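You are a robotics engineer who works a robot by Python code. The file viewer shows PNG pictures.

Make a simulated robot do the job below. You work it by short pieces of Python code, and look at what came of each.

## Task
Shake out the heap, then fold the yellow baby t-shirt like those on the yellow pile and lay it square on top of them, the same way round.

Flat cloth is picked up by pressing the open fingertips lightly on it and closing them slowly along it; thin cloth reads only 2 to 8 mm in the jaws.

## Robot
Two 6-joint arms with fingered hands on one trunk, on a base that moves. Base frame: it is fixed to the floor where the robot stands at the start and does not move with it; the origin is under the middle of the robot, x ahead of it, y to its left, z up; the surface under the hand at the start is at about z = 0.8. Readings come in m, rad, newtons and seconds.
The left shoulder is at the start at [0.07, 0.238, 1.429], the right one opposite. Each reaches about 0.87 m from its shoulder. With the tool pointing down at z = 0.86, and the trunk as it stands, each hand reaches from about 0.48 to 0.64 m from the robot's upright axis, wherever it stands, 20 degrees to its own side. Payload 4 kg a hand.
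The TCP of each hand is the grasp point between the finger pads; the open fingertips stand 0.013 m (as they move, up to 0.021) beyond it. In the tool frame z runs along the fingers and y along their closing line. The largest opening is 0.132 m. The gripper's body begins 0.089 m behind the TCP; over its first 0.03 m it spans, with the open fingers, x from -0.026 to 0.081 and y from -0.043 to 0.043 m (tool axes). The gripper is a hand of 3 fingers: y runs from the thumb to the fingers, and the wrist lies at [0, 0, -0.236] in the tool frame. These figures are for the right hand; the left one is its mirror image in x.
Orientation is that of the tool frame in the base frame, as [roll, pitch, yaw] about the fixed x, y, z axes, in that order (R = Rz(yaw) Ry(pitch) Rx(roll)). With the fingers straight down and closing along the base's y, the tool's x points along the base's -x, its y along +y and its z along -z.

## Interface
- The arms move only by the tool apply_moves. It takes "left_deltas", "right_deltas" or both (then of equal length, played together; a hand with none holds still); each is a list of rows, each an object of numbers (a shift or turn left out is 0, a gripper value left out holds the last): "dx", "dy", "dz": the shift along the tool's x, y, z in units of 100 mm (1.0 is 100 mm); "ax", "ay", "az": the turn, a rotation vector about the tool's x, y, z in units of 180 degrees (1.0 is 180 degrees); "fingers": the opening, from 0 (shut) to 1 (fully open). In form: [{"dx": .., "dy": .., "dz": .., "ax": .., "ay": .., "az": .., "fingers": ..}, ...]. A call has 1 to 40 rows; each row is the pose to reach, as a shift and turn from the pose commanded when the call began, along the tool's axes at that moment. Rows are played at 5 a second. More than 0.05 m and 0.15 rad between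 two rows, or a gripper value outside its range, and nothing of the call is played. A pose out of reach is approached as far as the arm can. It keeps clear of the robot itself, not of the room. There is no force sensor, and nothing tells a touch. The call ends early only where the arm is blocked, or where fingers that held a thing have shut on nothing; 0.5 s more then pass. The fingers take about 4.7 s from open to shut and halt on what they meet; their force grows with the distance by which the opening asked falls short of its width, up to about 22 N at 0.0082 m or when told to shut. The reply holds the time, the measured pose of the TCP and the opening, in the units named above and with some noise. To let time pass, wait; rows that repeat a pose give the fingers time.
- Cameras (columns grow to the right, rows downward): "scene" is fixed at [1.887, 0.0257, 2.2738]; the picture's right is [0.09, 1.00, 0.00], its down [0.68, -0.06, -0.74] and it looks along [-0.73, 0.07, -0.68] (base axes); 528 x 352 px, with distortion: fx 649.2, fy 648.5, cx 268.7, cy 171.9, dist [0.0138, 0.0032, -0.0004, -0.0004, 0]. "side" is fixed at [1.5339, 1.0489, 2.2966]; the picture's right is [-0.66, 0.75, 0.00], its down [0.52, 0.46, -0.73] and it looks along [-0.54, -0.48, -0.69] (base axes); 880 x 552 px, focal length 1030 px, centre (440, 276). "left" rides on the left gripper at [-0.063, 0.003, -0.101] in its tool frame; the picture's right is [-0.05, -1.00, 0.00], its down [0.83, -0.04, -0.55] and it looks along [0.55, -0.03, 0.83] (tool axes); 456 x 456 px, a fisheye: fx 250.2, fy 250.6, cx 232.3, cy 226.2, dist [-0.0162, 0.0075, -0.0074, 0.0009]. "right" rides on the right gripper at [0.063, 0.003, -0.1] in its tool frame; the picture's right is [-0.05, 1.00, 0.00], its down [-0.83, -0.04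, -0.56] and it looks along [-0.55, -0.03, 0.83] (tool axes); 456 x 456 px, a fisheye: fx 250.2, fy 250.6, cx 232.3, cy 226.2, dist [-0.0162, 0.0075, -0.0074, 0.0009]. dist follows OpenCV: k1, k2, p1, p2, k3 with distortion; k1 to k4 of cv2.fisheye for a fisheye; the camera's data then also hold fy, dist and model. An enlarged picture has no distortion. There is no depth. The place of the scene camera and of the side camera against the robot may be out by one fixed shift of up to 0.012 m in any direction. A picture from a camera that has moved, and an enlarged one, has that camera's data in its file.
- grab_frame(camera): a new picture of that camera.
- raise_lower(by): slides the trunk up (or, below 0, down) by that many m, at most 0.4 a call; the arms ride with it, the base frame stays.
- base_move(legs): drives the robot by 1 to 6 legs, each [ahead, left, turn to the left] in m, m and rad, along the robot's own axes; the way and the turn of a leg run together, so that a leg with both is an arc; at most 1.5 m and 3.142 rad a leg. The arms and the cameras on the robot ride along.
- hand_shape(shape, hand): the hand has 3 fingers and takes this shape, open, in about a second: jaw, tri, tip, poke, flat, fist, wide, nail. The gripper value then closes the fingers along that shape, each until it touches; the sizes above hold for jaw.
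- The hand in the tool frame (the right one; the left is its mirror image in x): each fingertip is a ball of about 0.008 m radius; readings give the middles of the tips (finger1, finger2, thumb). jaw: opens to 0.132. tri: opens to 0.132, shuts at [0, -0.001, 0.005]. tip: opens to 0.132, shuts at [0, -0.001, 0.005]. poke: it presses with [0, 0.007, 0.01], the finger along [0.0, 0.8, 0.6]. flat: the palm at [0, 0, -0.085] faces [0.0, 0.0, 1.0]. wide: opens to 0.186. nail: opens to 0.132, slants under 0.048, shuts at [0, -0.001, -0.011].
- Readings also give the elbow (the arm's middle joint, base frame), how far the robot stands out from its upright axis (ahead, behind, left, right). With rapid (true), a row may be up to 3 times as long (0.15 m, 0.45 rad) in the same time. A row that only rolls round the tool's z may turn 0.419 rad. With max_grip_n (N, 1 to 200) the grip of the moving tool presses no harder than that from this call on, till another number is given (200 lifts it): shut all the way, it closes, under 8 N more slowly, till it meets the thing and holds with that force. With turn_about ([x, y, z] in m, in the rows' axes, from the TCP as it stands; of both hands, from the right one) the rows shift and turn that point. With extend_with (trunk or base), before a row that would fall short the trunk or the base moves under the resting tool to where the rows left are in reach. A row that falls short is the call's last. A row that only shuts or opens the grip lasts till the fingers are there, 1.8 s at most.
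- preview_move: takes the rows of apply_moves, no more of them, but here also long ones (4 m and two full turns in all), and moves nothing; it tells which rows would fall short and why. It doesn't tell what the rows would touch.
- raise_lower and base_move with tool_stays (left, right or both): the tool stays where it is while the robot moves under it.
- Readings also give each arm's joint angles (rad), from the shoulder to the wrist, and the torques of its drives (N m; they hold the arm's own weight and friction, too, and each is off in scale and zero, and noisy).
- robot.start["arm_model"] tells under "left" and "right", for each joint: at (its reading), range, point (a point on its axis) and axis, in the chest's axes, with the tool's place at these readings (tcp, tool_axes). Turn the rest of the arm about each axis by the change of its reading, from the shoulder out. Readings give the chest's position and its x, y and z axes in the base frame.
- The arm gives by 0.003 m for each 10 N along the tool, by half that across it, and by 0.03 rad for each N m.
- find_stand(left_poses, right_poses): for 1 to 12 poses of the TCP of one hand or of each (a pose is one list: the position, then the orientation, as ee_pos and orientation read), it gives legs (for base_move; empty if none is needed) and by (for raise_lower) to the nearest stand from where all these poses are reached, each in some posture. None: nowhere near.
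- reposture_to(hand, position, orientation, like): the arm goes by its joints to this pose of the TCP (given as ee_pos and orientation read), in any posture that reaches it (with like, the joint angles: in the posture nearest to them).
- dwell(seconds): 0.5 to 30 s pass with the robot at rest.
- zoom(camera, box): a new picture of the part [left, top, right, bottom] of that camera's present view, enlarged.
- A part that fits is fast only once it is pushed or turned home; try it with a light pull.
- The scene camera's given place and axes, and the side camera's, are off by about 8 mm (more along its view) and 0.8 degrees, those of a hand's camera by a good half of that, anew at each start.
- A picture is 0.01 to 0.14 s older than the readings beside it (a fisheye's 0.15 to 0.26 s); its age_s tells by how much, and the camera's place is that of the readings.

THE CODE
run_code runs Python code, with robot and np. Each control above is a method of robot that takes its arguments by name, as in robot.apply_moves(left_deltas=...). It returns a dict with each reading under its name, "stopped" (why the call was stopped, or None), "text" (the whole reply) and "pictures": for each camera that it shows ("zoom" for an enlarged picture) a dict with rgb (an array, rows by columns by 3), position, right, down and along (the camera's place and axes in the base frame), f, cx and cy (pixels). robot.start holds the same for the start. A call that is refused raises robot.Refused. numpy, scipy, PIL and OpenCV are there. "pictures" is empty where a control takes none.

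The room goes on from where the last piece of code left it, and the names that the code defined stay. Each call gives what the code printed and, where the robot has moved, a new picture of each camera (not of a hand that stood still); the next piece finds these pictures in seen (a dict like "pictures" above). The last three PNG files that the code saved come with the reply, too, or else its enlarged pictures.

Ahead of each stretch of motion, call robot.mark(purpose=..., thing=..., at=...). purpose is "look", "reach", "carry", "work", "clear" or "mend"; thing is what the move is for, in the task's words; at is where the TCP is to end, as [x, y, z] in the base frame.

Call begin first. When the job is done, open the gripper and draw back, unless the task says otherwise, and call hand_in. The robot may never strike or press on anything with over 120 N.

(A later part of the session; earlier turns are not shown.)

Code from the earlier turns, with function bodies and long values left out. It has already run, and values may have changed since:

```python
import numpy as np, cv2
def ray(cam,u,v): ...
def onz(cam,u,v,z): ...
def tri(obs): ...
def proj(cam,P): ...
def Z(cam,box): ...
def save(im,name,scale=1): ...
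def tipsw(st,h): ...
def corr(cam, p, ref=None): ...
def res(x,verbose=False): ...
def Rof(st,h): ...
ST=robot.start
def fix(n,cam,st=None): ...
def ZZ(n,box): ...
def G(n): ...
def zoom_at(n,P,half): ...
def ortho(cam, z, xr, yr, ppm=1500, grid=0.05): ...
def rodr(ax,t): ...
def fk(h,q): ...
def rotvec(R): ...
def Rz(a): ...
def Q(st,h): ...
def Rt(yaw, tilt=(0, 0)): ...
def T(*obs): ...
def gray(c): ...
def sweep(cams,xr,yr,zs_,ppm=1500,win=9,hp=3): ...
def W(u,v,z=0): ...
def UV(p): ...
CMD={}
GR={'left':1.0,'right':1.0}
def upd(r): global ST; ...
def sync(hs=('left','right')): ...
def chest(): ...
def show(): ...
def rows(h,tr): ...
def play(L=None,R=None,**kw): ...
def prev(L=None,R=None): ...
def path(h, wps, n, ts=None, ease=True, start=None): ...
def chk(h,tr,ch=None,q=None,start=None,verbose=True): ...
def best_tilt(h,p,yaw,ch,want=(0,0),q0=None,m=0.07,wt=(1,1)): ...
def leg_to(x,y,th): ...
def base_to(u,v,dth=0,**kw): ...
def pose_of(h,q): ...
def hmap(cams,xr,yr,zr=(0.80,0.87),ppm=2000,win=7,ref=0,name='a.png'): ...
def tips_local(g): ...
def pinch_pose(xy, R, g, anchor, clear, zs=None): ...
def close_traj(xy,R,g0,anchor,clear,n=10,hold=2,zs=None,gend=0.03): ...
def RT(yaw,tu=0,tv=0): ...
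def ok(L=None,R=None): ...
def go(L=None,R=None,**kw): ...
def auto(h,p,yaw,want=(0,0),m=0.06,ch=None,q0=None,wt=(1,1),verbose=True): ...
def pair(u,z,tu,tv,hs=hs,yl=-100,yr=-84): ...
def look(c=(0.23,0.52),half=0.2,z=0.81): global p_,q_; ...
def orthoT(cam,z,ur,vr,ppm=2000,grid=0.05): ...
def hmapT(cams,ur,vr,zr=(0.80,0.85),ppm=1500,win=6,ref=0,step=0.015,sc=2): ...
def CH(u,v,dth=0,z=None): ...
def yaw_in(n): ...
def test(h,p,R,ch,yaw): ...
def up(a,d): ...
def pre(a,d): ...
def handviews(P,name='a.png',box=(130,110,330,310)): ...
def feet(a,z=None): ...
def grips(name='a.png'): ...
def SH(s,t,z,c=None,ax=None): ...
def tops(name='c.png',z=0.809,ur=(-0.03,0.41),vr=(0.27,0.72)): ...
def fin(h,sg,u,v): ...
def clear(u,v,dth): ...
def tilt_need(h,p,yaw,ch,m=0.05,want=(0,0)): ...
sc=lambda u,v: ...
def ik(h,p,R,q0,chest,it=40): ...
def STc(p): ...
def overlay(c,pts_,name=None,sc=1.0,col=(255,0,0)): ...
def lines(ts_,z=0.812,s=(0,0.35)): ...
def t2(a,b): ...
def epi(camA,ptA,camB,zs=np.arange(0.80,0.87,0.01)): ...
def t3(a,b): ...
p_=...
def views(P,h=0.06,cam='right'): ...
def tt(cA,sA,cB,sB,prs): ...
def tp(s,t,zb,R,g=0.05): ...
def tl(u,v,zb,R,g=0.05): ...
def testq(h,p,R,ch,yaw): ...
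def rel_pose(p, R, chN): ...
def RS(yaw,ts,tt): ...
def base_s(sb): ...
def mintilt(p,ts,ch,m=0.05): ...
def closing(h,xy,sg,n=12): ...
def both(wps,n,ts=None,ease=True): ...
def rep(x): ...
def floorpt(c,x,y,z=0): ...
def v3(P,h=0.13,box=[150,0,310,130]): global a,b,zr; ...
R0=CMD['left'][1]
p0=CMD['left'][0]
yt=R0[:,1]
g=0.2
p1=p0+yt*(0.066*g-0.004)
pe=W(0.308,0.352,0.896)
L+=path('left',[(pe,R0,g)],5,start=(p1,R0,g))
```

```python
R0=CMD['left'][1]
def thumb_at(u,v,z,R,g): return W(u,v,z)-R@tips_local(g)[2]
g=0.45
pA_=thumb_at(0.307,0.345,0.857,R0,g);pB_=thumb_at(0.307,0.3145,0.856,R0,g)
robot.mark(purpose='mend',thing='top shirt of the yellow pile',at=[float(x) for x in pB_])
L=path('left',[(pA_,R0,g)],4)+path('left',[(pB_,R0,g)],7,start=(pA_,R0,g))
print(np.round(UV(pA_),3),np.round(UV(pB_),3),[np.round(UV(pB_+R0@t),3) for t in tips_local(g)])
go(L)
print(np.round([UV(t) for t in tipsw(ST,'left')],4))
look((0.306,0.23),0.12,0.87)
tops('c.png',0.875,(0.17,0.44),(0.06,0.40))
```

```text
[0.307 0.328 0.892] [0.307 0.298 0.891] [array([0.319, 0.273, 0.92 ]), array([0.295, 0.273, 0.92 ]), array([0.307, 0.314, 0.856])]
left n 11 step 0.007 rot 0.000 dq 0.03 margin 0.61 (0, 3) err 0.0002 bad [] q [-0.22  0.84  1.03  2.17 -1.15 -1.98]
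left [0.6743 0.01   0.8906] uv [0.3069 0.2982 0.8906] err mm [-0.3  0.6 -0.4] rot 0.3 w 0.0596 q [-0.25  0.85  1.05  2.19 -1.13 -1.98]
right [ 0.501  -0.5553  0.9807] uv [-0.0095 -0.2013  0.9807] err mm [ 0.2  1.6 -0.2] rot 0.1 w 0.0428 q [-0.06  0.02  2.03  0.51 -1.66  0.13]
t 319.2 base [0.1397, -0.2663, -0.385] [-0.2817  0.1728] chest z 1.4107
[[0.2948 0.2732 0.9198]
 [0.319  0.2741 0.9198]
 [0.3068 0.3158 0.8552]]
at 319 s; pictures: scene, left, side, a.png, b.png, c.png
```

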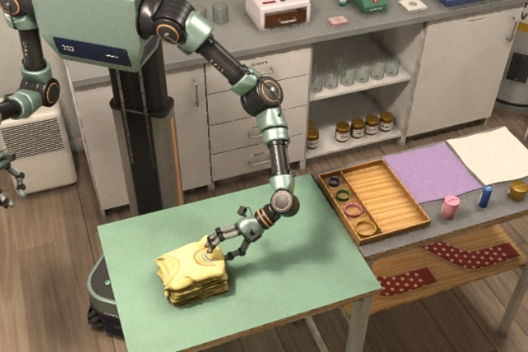

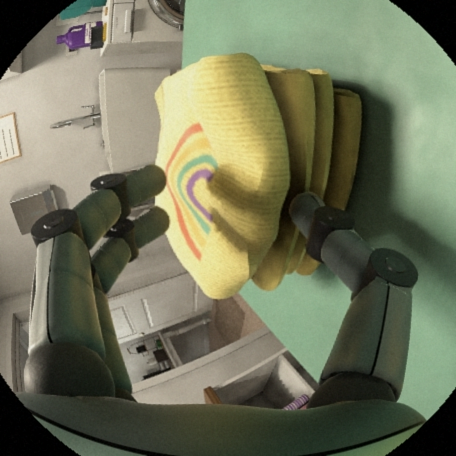

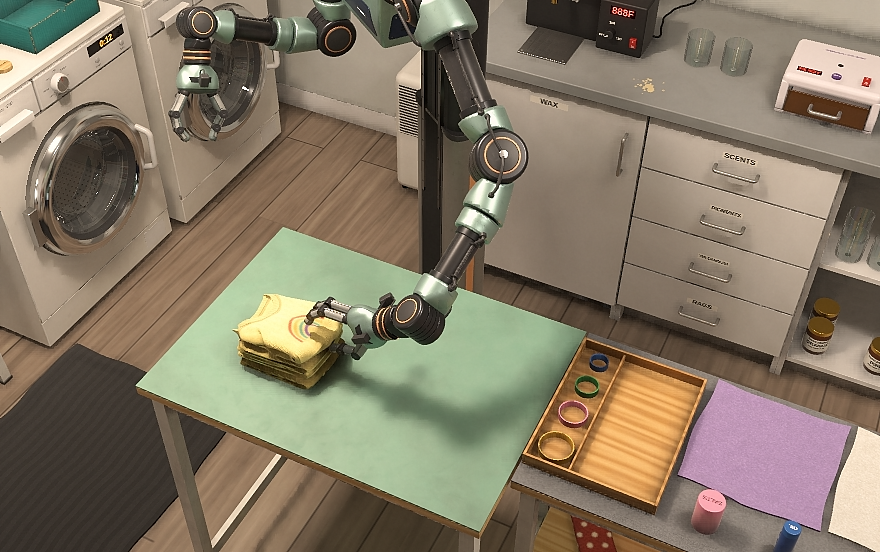

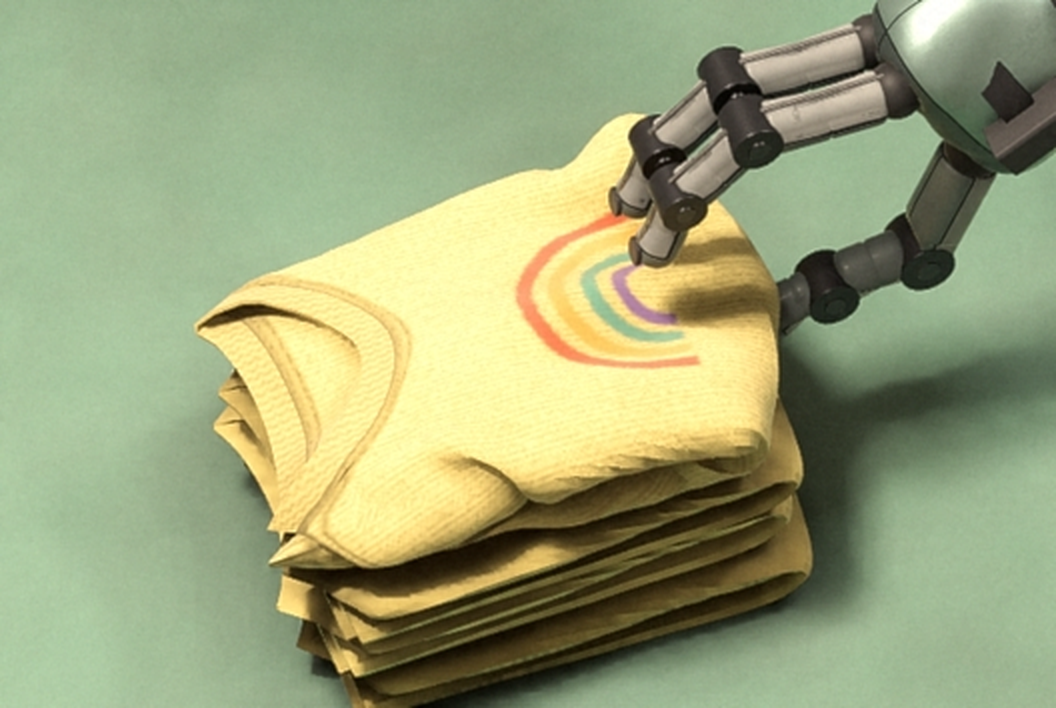

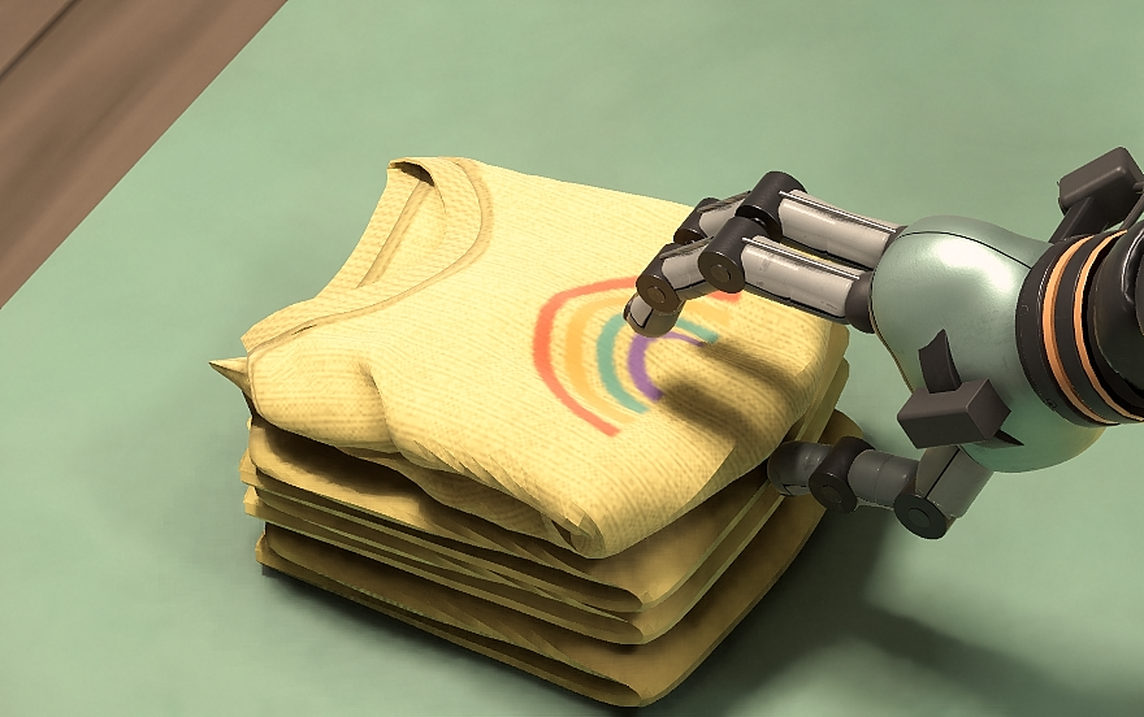

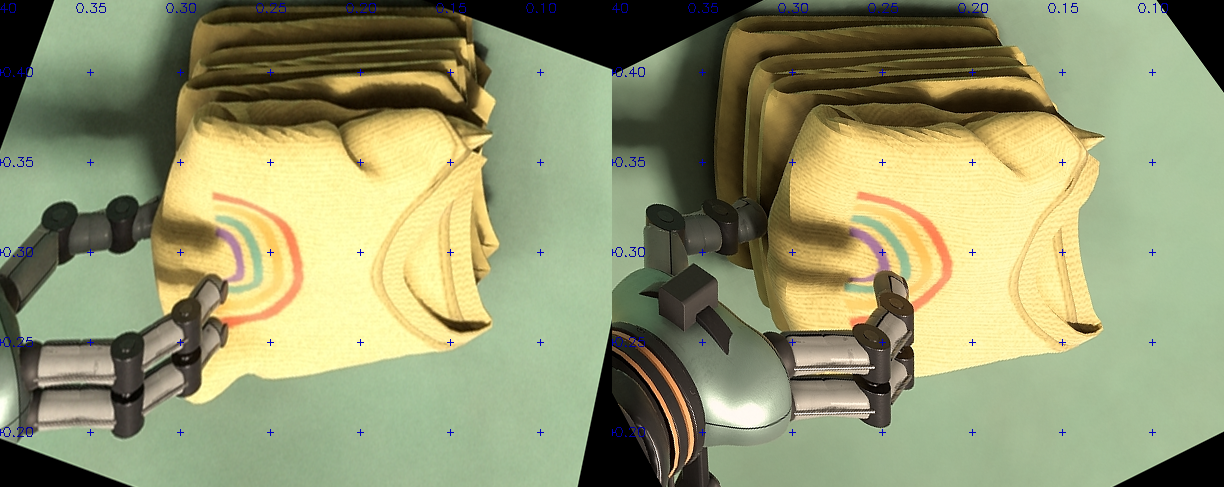

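```python
tt(p_,2,q_,1.3,[((196,327),(389,163)),((271,564),(210,361)),((270,527),(243,346)),((765,458),(605,556)),((798,484),(640,608)),((808,572),(642,703)),((697,361),(614,432)),((410,345),(484,226)),((470,457),(362,362)),((345,640),(245,472)),((355,675),(246,512)),((525,500),(395,452))]);
```

```text
(196, 327) (389, 163) uv [0.2589 0.1276 0.8743] st [ 0.1842 -0.3795  0.8743] [0.6 0.6]
(271, 564) (210, 361) uv [0.3652 0.1274 0.8754] st [ 0.2896 -0.3939  0.8754] [1.2 1.2]
(270, 527) (243, 346) uv [0.3509 0.1309 0.8731] st [ 0.2758 -0.3885  0.8731] [0.5 0.5]
(765, 458) (605, 556) uv [0.3806 0.29   0.8768] st [ 0.3266 -0.2348  0.8768] [0.4 0.4]
(798, 484) (640, 608) uv [0.3802 0.3011 0.8575] st [ 0.3277 -0.2238  0.8575] [0.1 0.1]
(808, 572) (642, 703) uv [0.386  0.3014 0.8173] st [ 0.3335 -0.2243  0.8173] [0.2 0.2]
(697, 361) (614, 432) uv [0.3505 0.2767 0.8985] st [ 0.2949 -0.244   0.8985] [1. 1.]
(410, 345) (484, 226) uv [0.2981 0.1906 0.8955] st [ 0.2315 -0.3224  0.8955] [9.2 9.2]
(470, 457) (362, 362) uv [0.3701 0.1945 0.9089] st [ 0.3034 -0.3281  0.9089] [2.6 2.6]
(345, 640) (245, 472) uv [0.3789 0.1457 0.8438] st [ 0.3055 -0.3777  0.8438] [1. 1.]
(355, 675) (246, 512) uv [0.3831 0.1468 0.8293] st [ 0.3098 -0.3771  0.8293] [0.7 0.7]
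(525, 500) (395, 452) uv [0.3778 0.2099 0.8851] st [ 0.313  -0.3138  0.8851] [0.2 0.2]
at 319 s; pictures: none, as the robot has not moved
```

```python
im=hmapT([p_,q_],(0.215,0.40),(0.11,0.335),zr=(0.86,0.925),ppm=1500,win=7,step=0.015,sc=3)
save(im,'a.png')
c=G('left');z=fix('left',robot.zoom(camera='left',box=[130,40,380,300])['pictures']['zoom']);save(z['rgb'],'b.png',2)
zr=fix('right',robot.zoom(camera='right',box=[130,0,230,50])['pictures']['zoom']);save(zr['rgb'],'c.png',2)
```

```text
at 319 s; pictures: a.png, b.png, c.png
```

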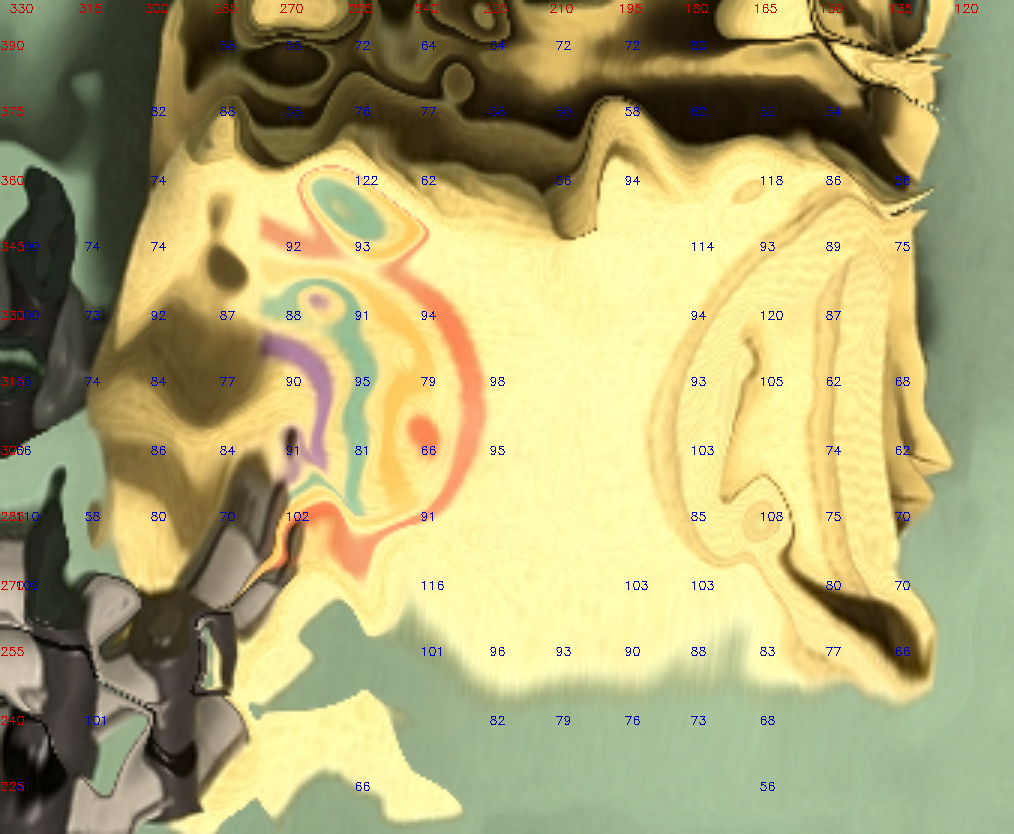

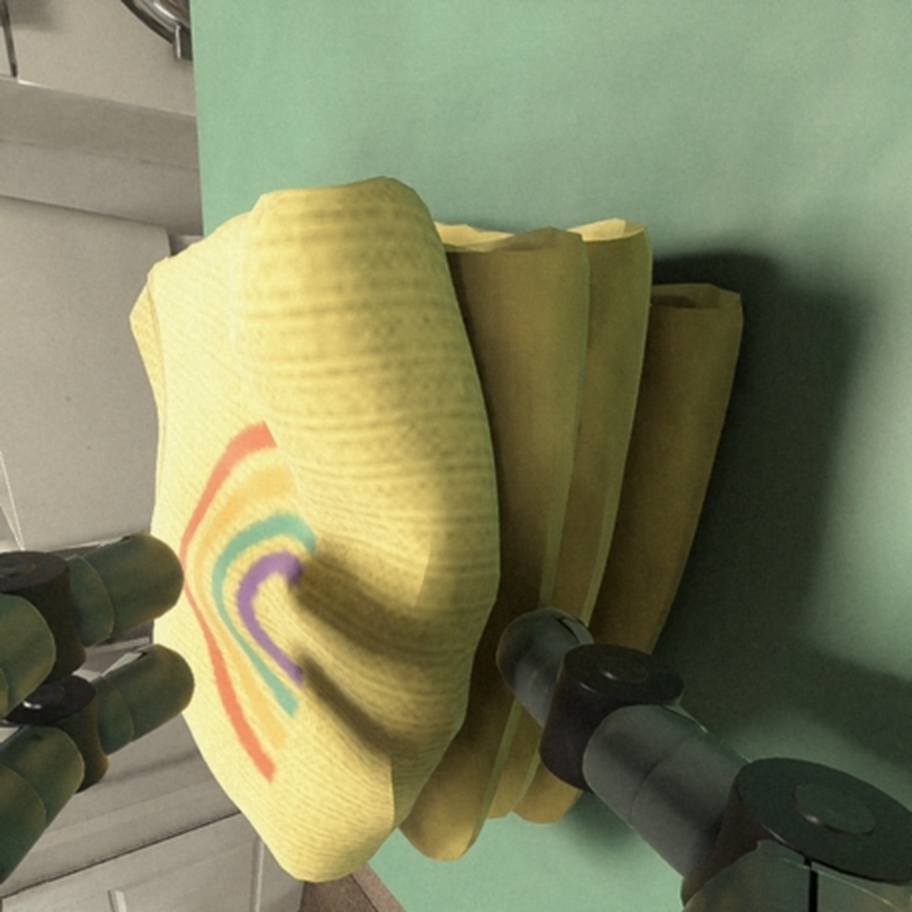

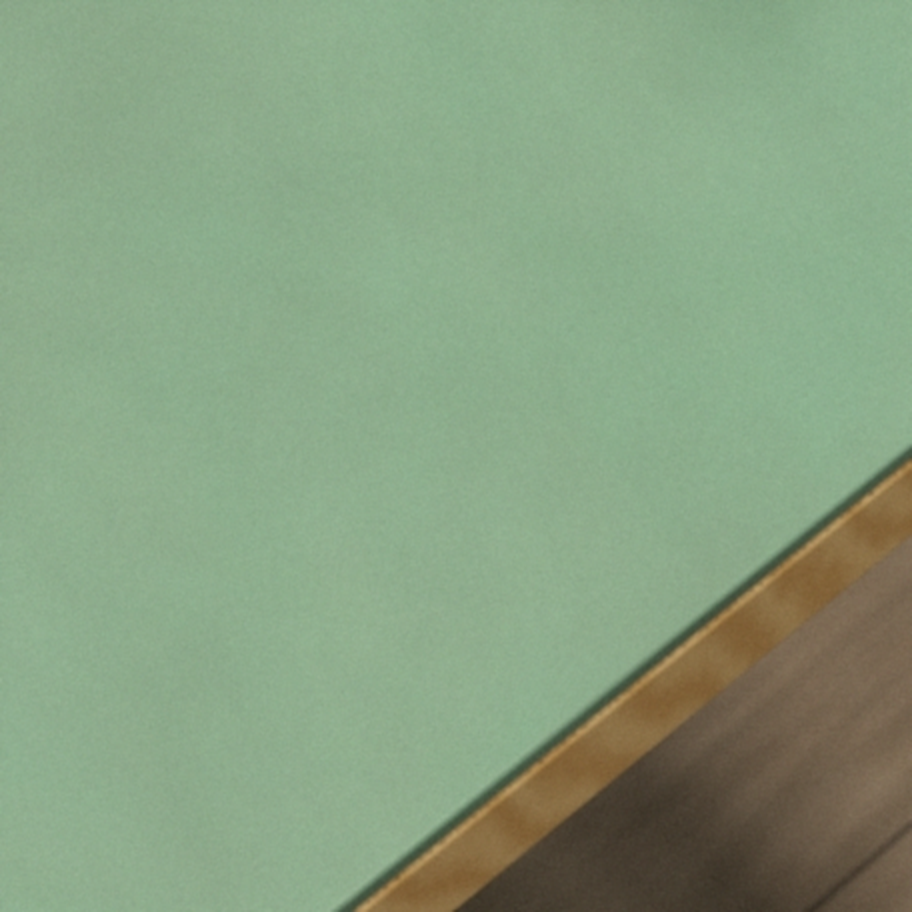

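```python
tt(p_,2,z,2,[((625,115),(260,197)),((612,122),(248,213)),((640,114),(330,185)),((552,170),(215,228)),((697,361),(268,778)),((470,457),(190,760)),((740,430),(295,878))]);
# side faces of the pile on the near side
for xy in [(555,228),(620,220),(715,285),(390,178)]:
    c=z;d=np.array(c['along'])+np.array(c['right'])*(xy[0]/2-c['cx'])/c['f']+np.array(c['down'])*(xy[1]/2-c['cy'])/c['f'];o=np.array(c['position'])
    print(xy,[np.round(UV(o+d*(zz-o[2])/d[2]),3) for zz in (0.818,0.84,0.858,0.875)])
```

```text
(625, 115) (260, 197) uv [0.2372 0.2852 0.8997] st [ 0.1838 -0.2204  0.8997] [1.5 1.5]
(612, 122) (248, 213) uv [0.2386 0.2802 0.8993] st [ 0.1845 -0.2256  0.8993] [1.4 1.4]
(640, 114) (330, 185) uv [0.2347 0.2916 0.8936] st [ 0.1822 -0.2137  0.8936] [0.2 0.2]
(552, 170) (215, 228) uv [0.242  0.2558 0.892 ] st [ 0.1846 -0.2502  0.892 ] [4.8 4.8]
(697, 361) (268, 778) uv [0.3488 0.276  0.8968] st [ 0.2932 -0.2445  0.8968] [1.7 1.7]
(470, 457) (190, 760) uv [0.3809 0.2026 0.9032] st [ 0.3152 -0.3215  0.9032] [12.5 12.5]
(740, 430) (295, 878) uv [0.38   0.2821 0.8934] st [ 0.325  -0.2426  0.8934] [0.3 0.3]
(555, 228) [array([0.233, 0.26 , 0.818]), array([0.235, 0.281, 0.84 ]), array([0.237, 0.298, 0.858]), array([0.238, 0.314, 0.875])]
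(620, 220) [array([0.232, 0.277, 0.818]), array([0.234, 0.295, 0.84 ]), array([0.236, 0.31 , 0.858]), array([0.238, 0.323, 0.875])]
(715, 285) [array([0.242, 0.302, 0.818]), array([0.242, 0.315, 0.84 ]), array([0.243, 0.326, 0.858]), array([0.243, 0.337, 0.875])]
(390, 178) [array([0.22 , 0.195, 0.818]), array([0.224, 0.227, 0.84 ]), array([0.228, 0.253, 0.858]), array([0.231, 0.278, 0.875])]
at 319 s; pictures: none, as the robot has not moved
```

```python
pe=W(0.245,0.385,1.02)
robot.mark(purpose='clear',thing='yellow pile with the folded t-shirt',at=[float(x) for x in pe])
L=path('left',[(W(0.305,0.345,0.91),CMD['left'][1],0.5),(W(0.285,0.375,0.965),RT(-172,0,-48),0.7),(pe,RT(-160,0,-36),0.9)],12,ts=[0.33,0.66,1.0])
go(L)
look((0.306,0.22),0.12,0.86)
tops('c.png',0.875,(0.19,0.43),(0.08,0.37))
```

```text
left n 12 step 0.023 rot 0.081 dq 0.37 margin -0.02 (6, 3) err 0.1044 bad [6, 7, 8, 9, 10, 11] q [-0.92  1.55  1.53  2.84 -0.59 -1.72]
left hand would fall short: row 7, 8, 9, 10, 11, 12 (row 7: joint 4 at its end (1 is at the shoulder); short by 0.004 m and 0.017 rad; the last pose is in reach with the trunk moved by -0.55 m; with extend_with the robot looks for a place from which the rows are in reach)
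left fingertips at the last pose, as now bent (base frame): [[0.602, 0.044, 1.039], [0.622, 0.057, 1.034], [0.571, 0.101, 0.995]]
NOT PLAYED
at 319 s; pictures: scene, side, a.png, b.png, c.png
```

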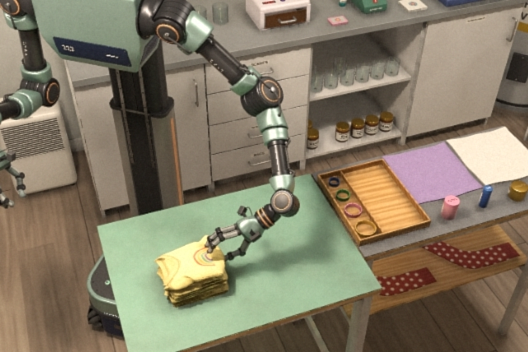

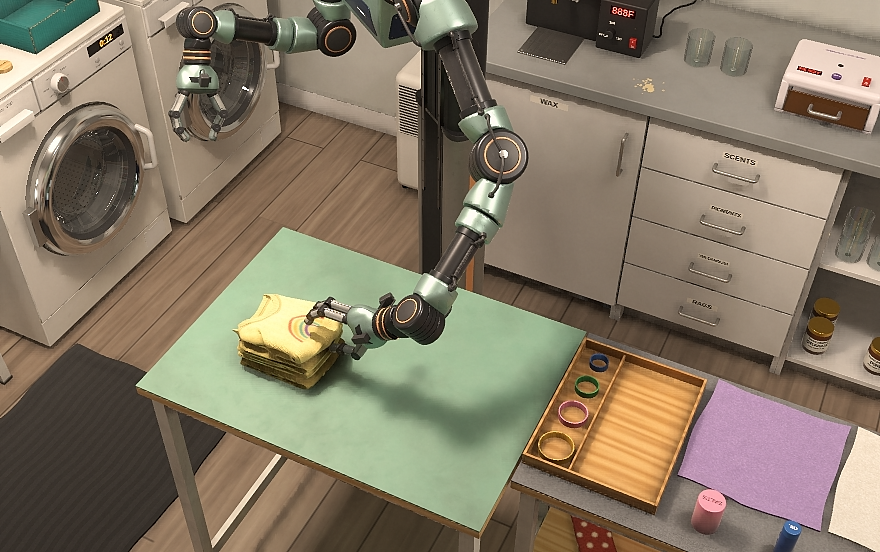

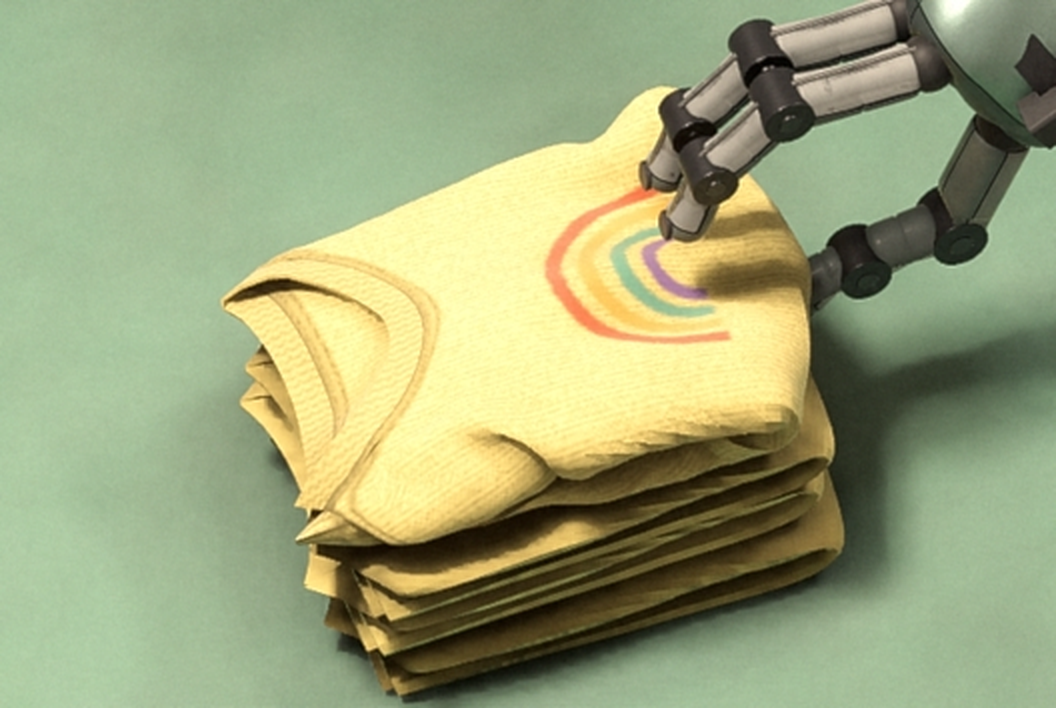

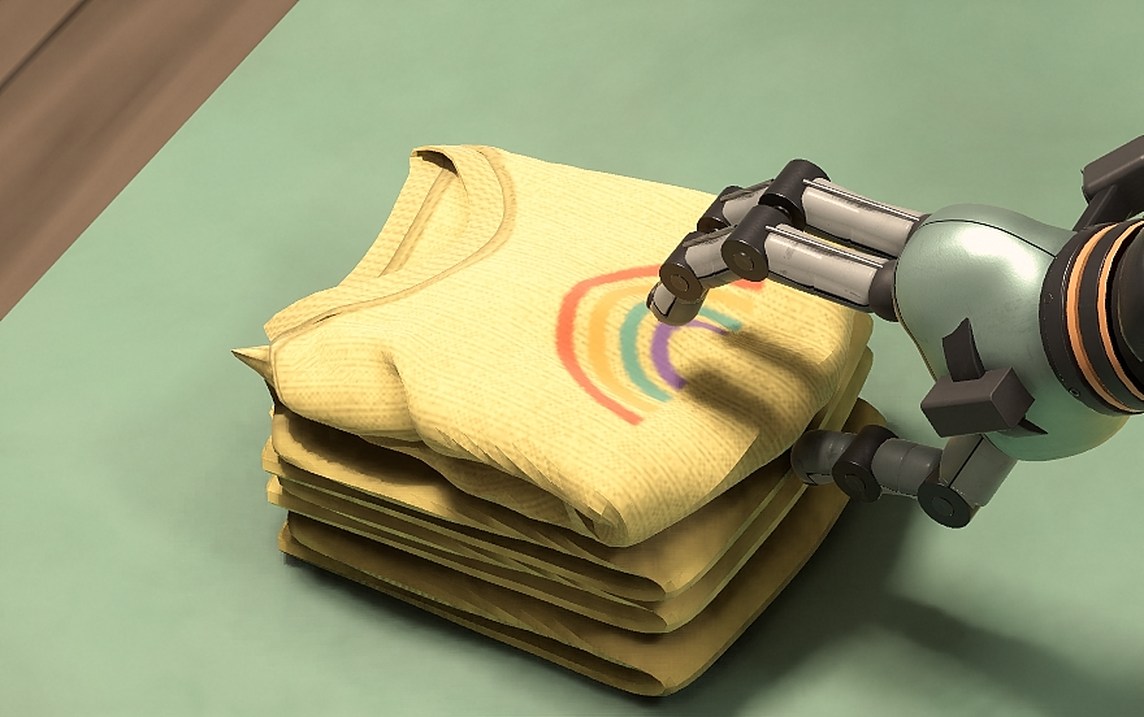

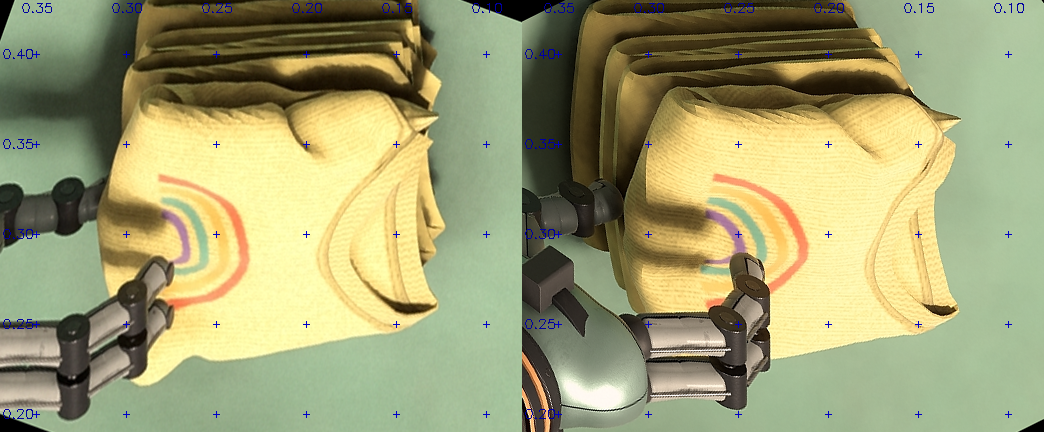

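```python
cands={
'A':[(W(0.307,0.335,0.903),RT(-180,0,-54),0.5),(W(0.312,0.355,0.95),RT(-180,3,-36),0.65),(W(0.315,0.36,1.02),RT(-180,6,-18),0.85)],
'B':[(W(0.307,0.335,0.903),RT(-180,0,-54),0.5),(W(0.31,0.36,0.95),RT(-180,5,-32),0.65),(W(0.30,0.37,1.03),RT(-180,12,-8),0.85)],
}
for k,w_ in cands.items():
    L=path('left',w_,12,ts=[0.3,0.64,1.0]);print(k,ok(L))
    print([tuple(np.round(UV(p+R@tips_local(g_)[2])[1:],3).tolist()) for p,R,g_ in L])
    print([tuple(np.round(UV(p+R@tips_local(g_)[0])[1:],3).tolist()) for p,R,g_ in L])
```

```text
left n 12 step 0.018 rot 0.100 dq 1.10 margin -0.06 (7, 3) err 0.1105 bad [7, 8, 9, 10, 11] q [-0.68  1.71  1.9   1.63 -0.59 -0.64]
left hand would fall short: row 8, 9, 10, 11, 12 (row 8: joint 4 at its end (1 is at the shoulder); short by 0.019 m and 0.087 rad; the last pose is in reach with the trunk moved by -0.45 m; with extend_with the robot looks for a place from which the rows are in reach)
left fingertips at the last pose, as now bent (base frame): [[0.664, 0.032, 1.025], [0.687, 0.039, 1.028], [0.657, 0.107, 1.004]]
A False
[(0.323, 0.856), (0.333, 0.858), (0.345, 0.861), (0.355, 0.866), (0.368, 0.875), (0.381, 0.891), (0.392, 0.91), (0.4, 0.929), (0.408, 0.948), (0.413, 0.967), (0.418, 0.983), (0.421, 0.996)]
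[(0.28, 0.921), (0.289, 0.923), (0.298, 0.927), (0.306, 0.933), (0.31, 0.942), (0.312, 0.956), (0.312, 0.972), (0.309, 0.987), (0.306, 1.002), (0.303, 1.016), (0.3, 1.027), (0.298, 1.036)]
left n 12 step 0.020 rot 0.123 dq 0.86 margin 0.05 (6, 3) err 0.1556 bad [6, 7, 8, 9, 10, 11] q [-0.69  1.77  2.11  1.38 -0.68 -0.35]
left hand would fall short: row 7, 8, 9, 10, 11, 12 (row 7: joint 4 at its end (1 is at the shoulder); short by 0.008 m and 0.052 rad; the last pose is in reach with the trunk moved by -0.45 m; with extend_with the robot looks for a place from which the rows are in reach)
left fingertips at the last pose, as now bent (base frame): [[0.648, 0.038, 1.027], [0.67, 0.044, 1.032], [0.64, 0.115, 1.02]]
B False
[(0.323, 0.856), (0.333, 0.858), (0.344, 0.861), (0.355, 0.866), (0.37, 0.876), (0.386, 0.892), (0.398, 0.912), (0.409, 0.934), (0.418, 0.957), (0.425, 0.98), (0.43, 1.001), (0.434, 1.017)]
[(0.28, 0.921), (0.288, 0.923), (0.297, 0.927), (0.306, 0.933), (0.311, 0.941), (0.314, 0.954), (0.315, 0.969), (0.313, 0.984), (0.311, 0.999), (0.309, 1.014), (0.307, 1.027), (0.306, 1.037)]
at 319 s; pictures: scene, side
```

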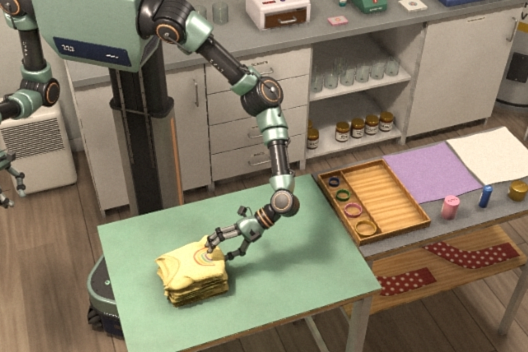

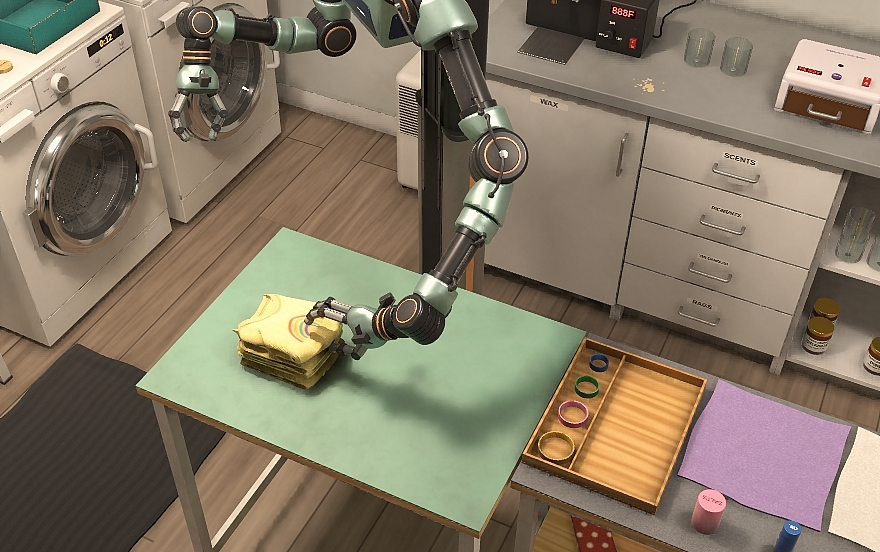

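```python
robot.mark(purpose='clear',thing='yellow pile with the folded t-shirt',at=[float(x) for x in W(0.307,0.365,1.03)])
L=path('left',[(W(0.307,0.365,0.90),CMD['left'][1],0.7)],6)
if go(L):
    upd(robot.raise_lower(by=0.13));sync();show()
look((0.306,0.22),0.12,0.86)
tops('c.png',0.875,(0.19,0.43),(0.08,0.37))
```

```text
left n 6 step 0.014 rot 0.000 dq 0.04 margin 0.57 (5, 3) err 0.0001 bad [] q [-0.25  0.91  0.87  2.29 -1.27 -2.11]
left [0.6566 0.0748 0.8994] uv [0.3069 0.3654 0.8994] err mm [-0.2  0.3 -0.6] rot 0.2 w 0.09 q [-0.28  0.92  0.9   2.32 -1.26 -2.11]
right [ 0.5011 -0.5553  0.9806] uv [-0.0094 -0.2014  0.9806] err mm [ 0.3  1.6 -0.3] rot 0.1 w 0.0428 q [-0.06  0.03  2.03  0.51 -1.66  0.13]
t 320.9 base [0.1397, -0.2664, -0.385] [-0.2817  0.1727] chest z 1.4107
left [0.6565 0.0745 0.9826] uv [0.3067 0.3651 0.9826] err mm [0. 0. 0.] rot 0.0 w 0.0904 q [-0.28  0.92  0.9   2.31 -1.26 -2.11]
right [ 0.501  -0.5552  1.0632] uv [-0.0094 -0.2012  1.0632] err mm [0. 0. 0.] rot 0.0 w 0.0428 q [-0.06  0.02  2.02  0.51 -1.66  0.13]
t 322.5 base [0.1397, -0.2664, -0.385] [-0.2817  0.1727] chest z 1.4942
at 322 s; pictures: scene, right, left, side, a.png, b.png, c.png
```

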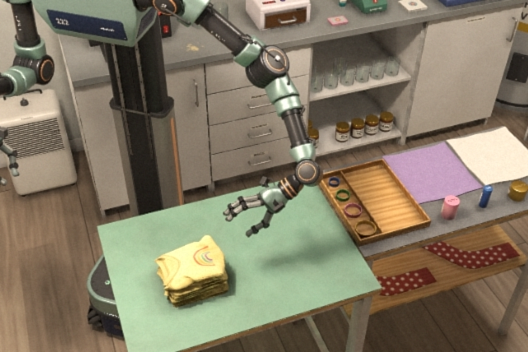

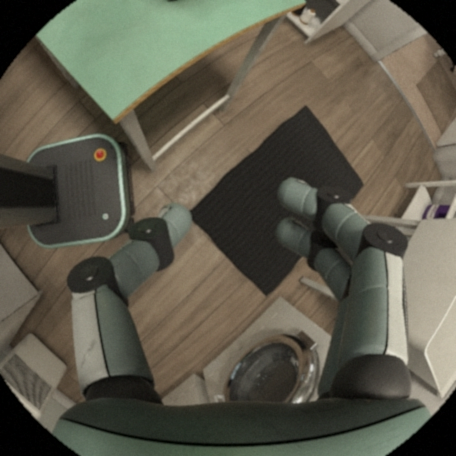

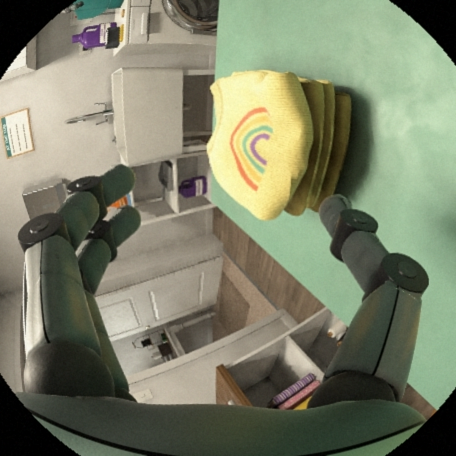

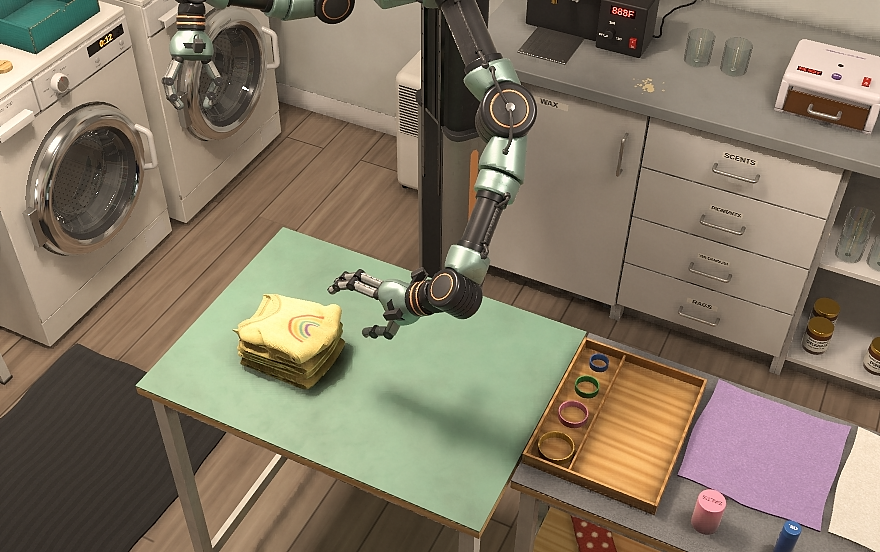

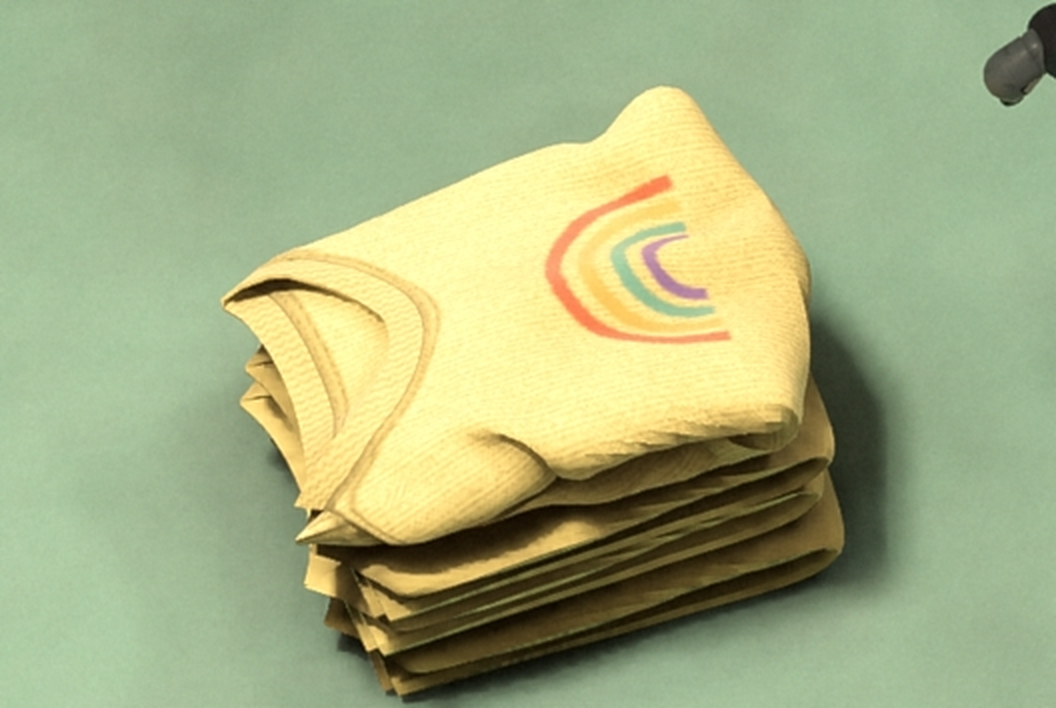

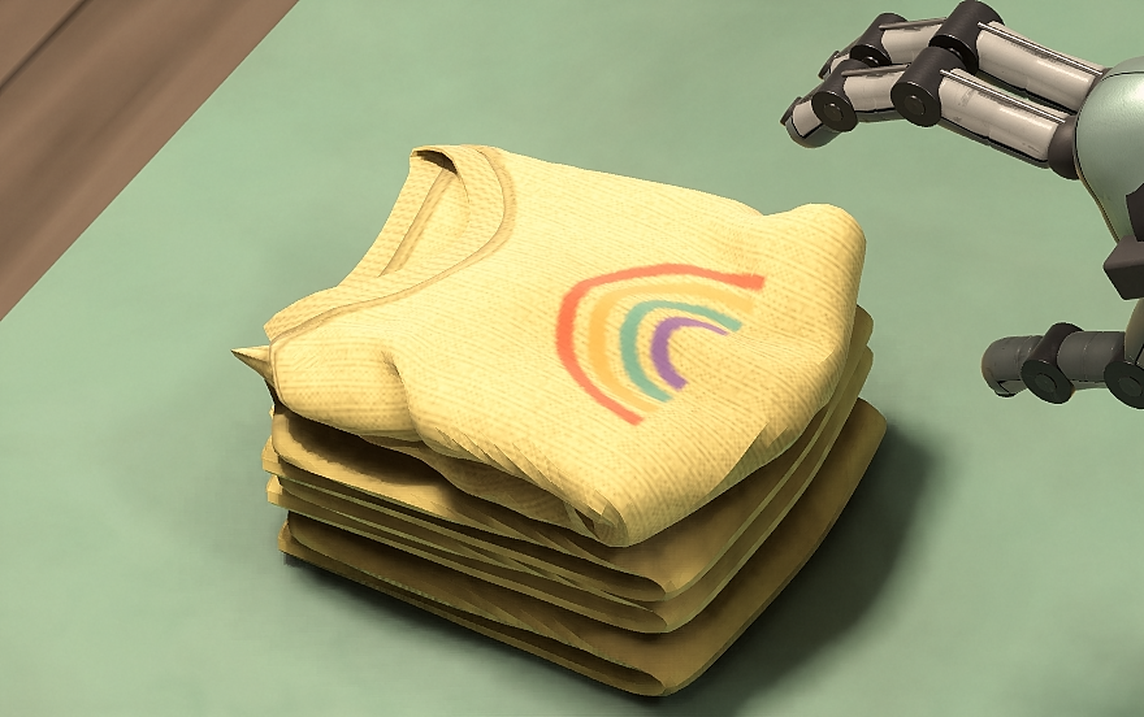

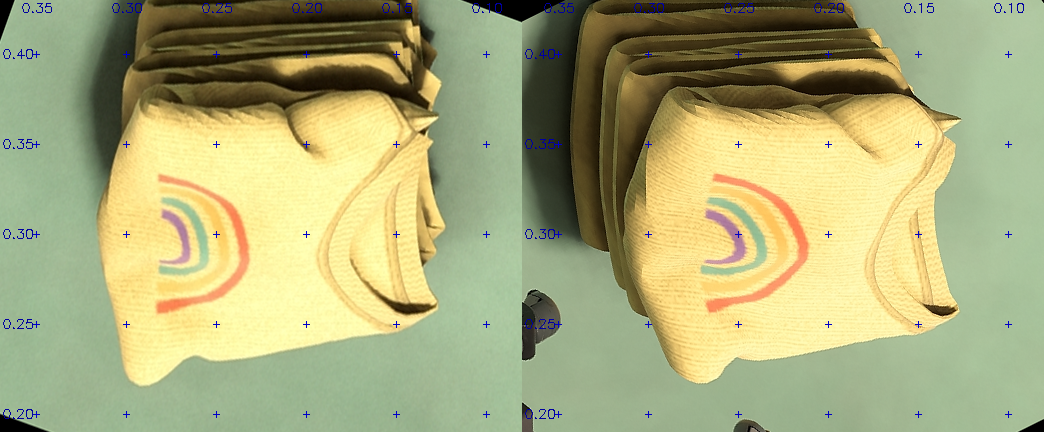

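```python
s0=robot.start['pictures']['side']['rgb'];s1=G('side')['rgb']
save(np.vstack([s0[150:,100:],s1[150:,100:]]),'a.png',1.4)
z=robot.zoom(camera='left',box=[190,50,370,230])['pictures']['zoom'];save(z['rgb'],'b.png',2)
```

```text
at 322 s; pictures: a.png, b.png
```

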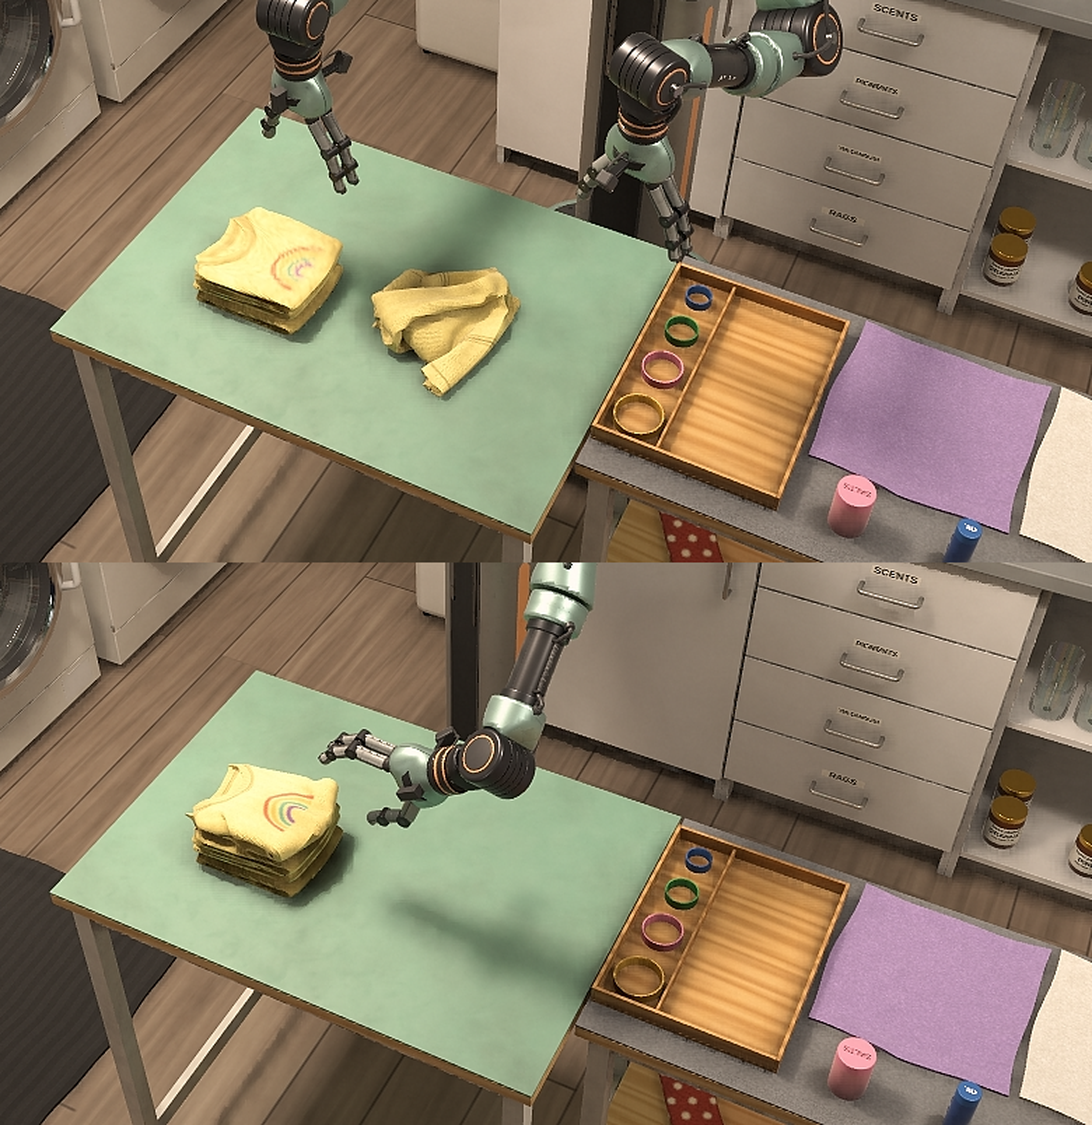

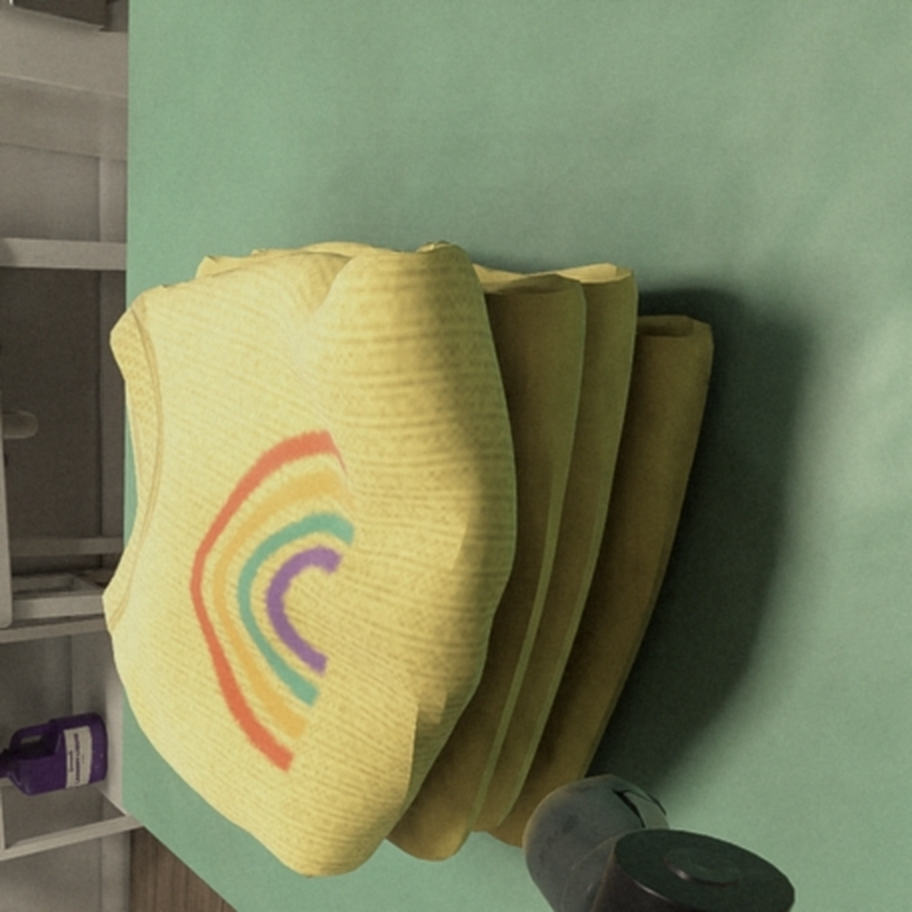

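Request:
hand_in()

```text
Handed in.
```

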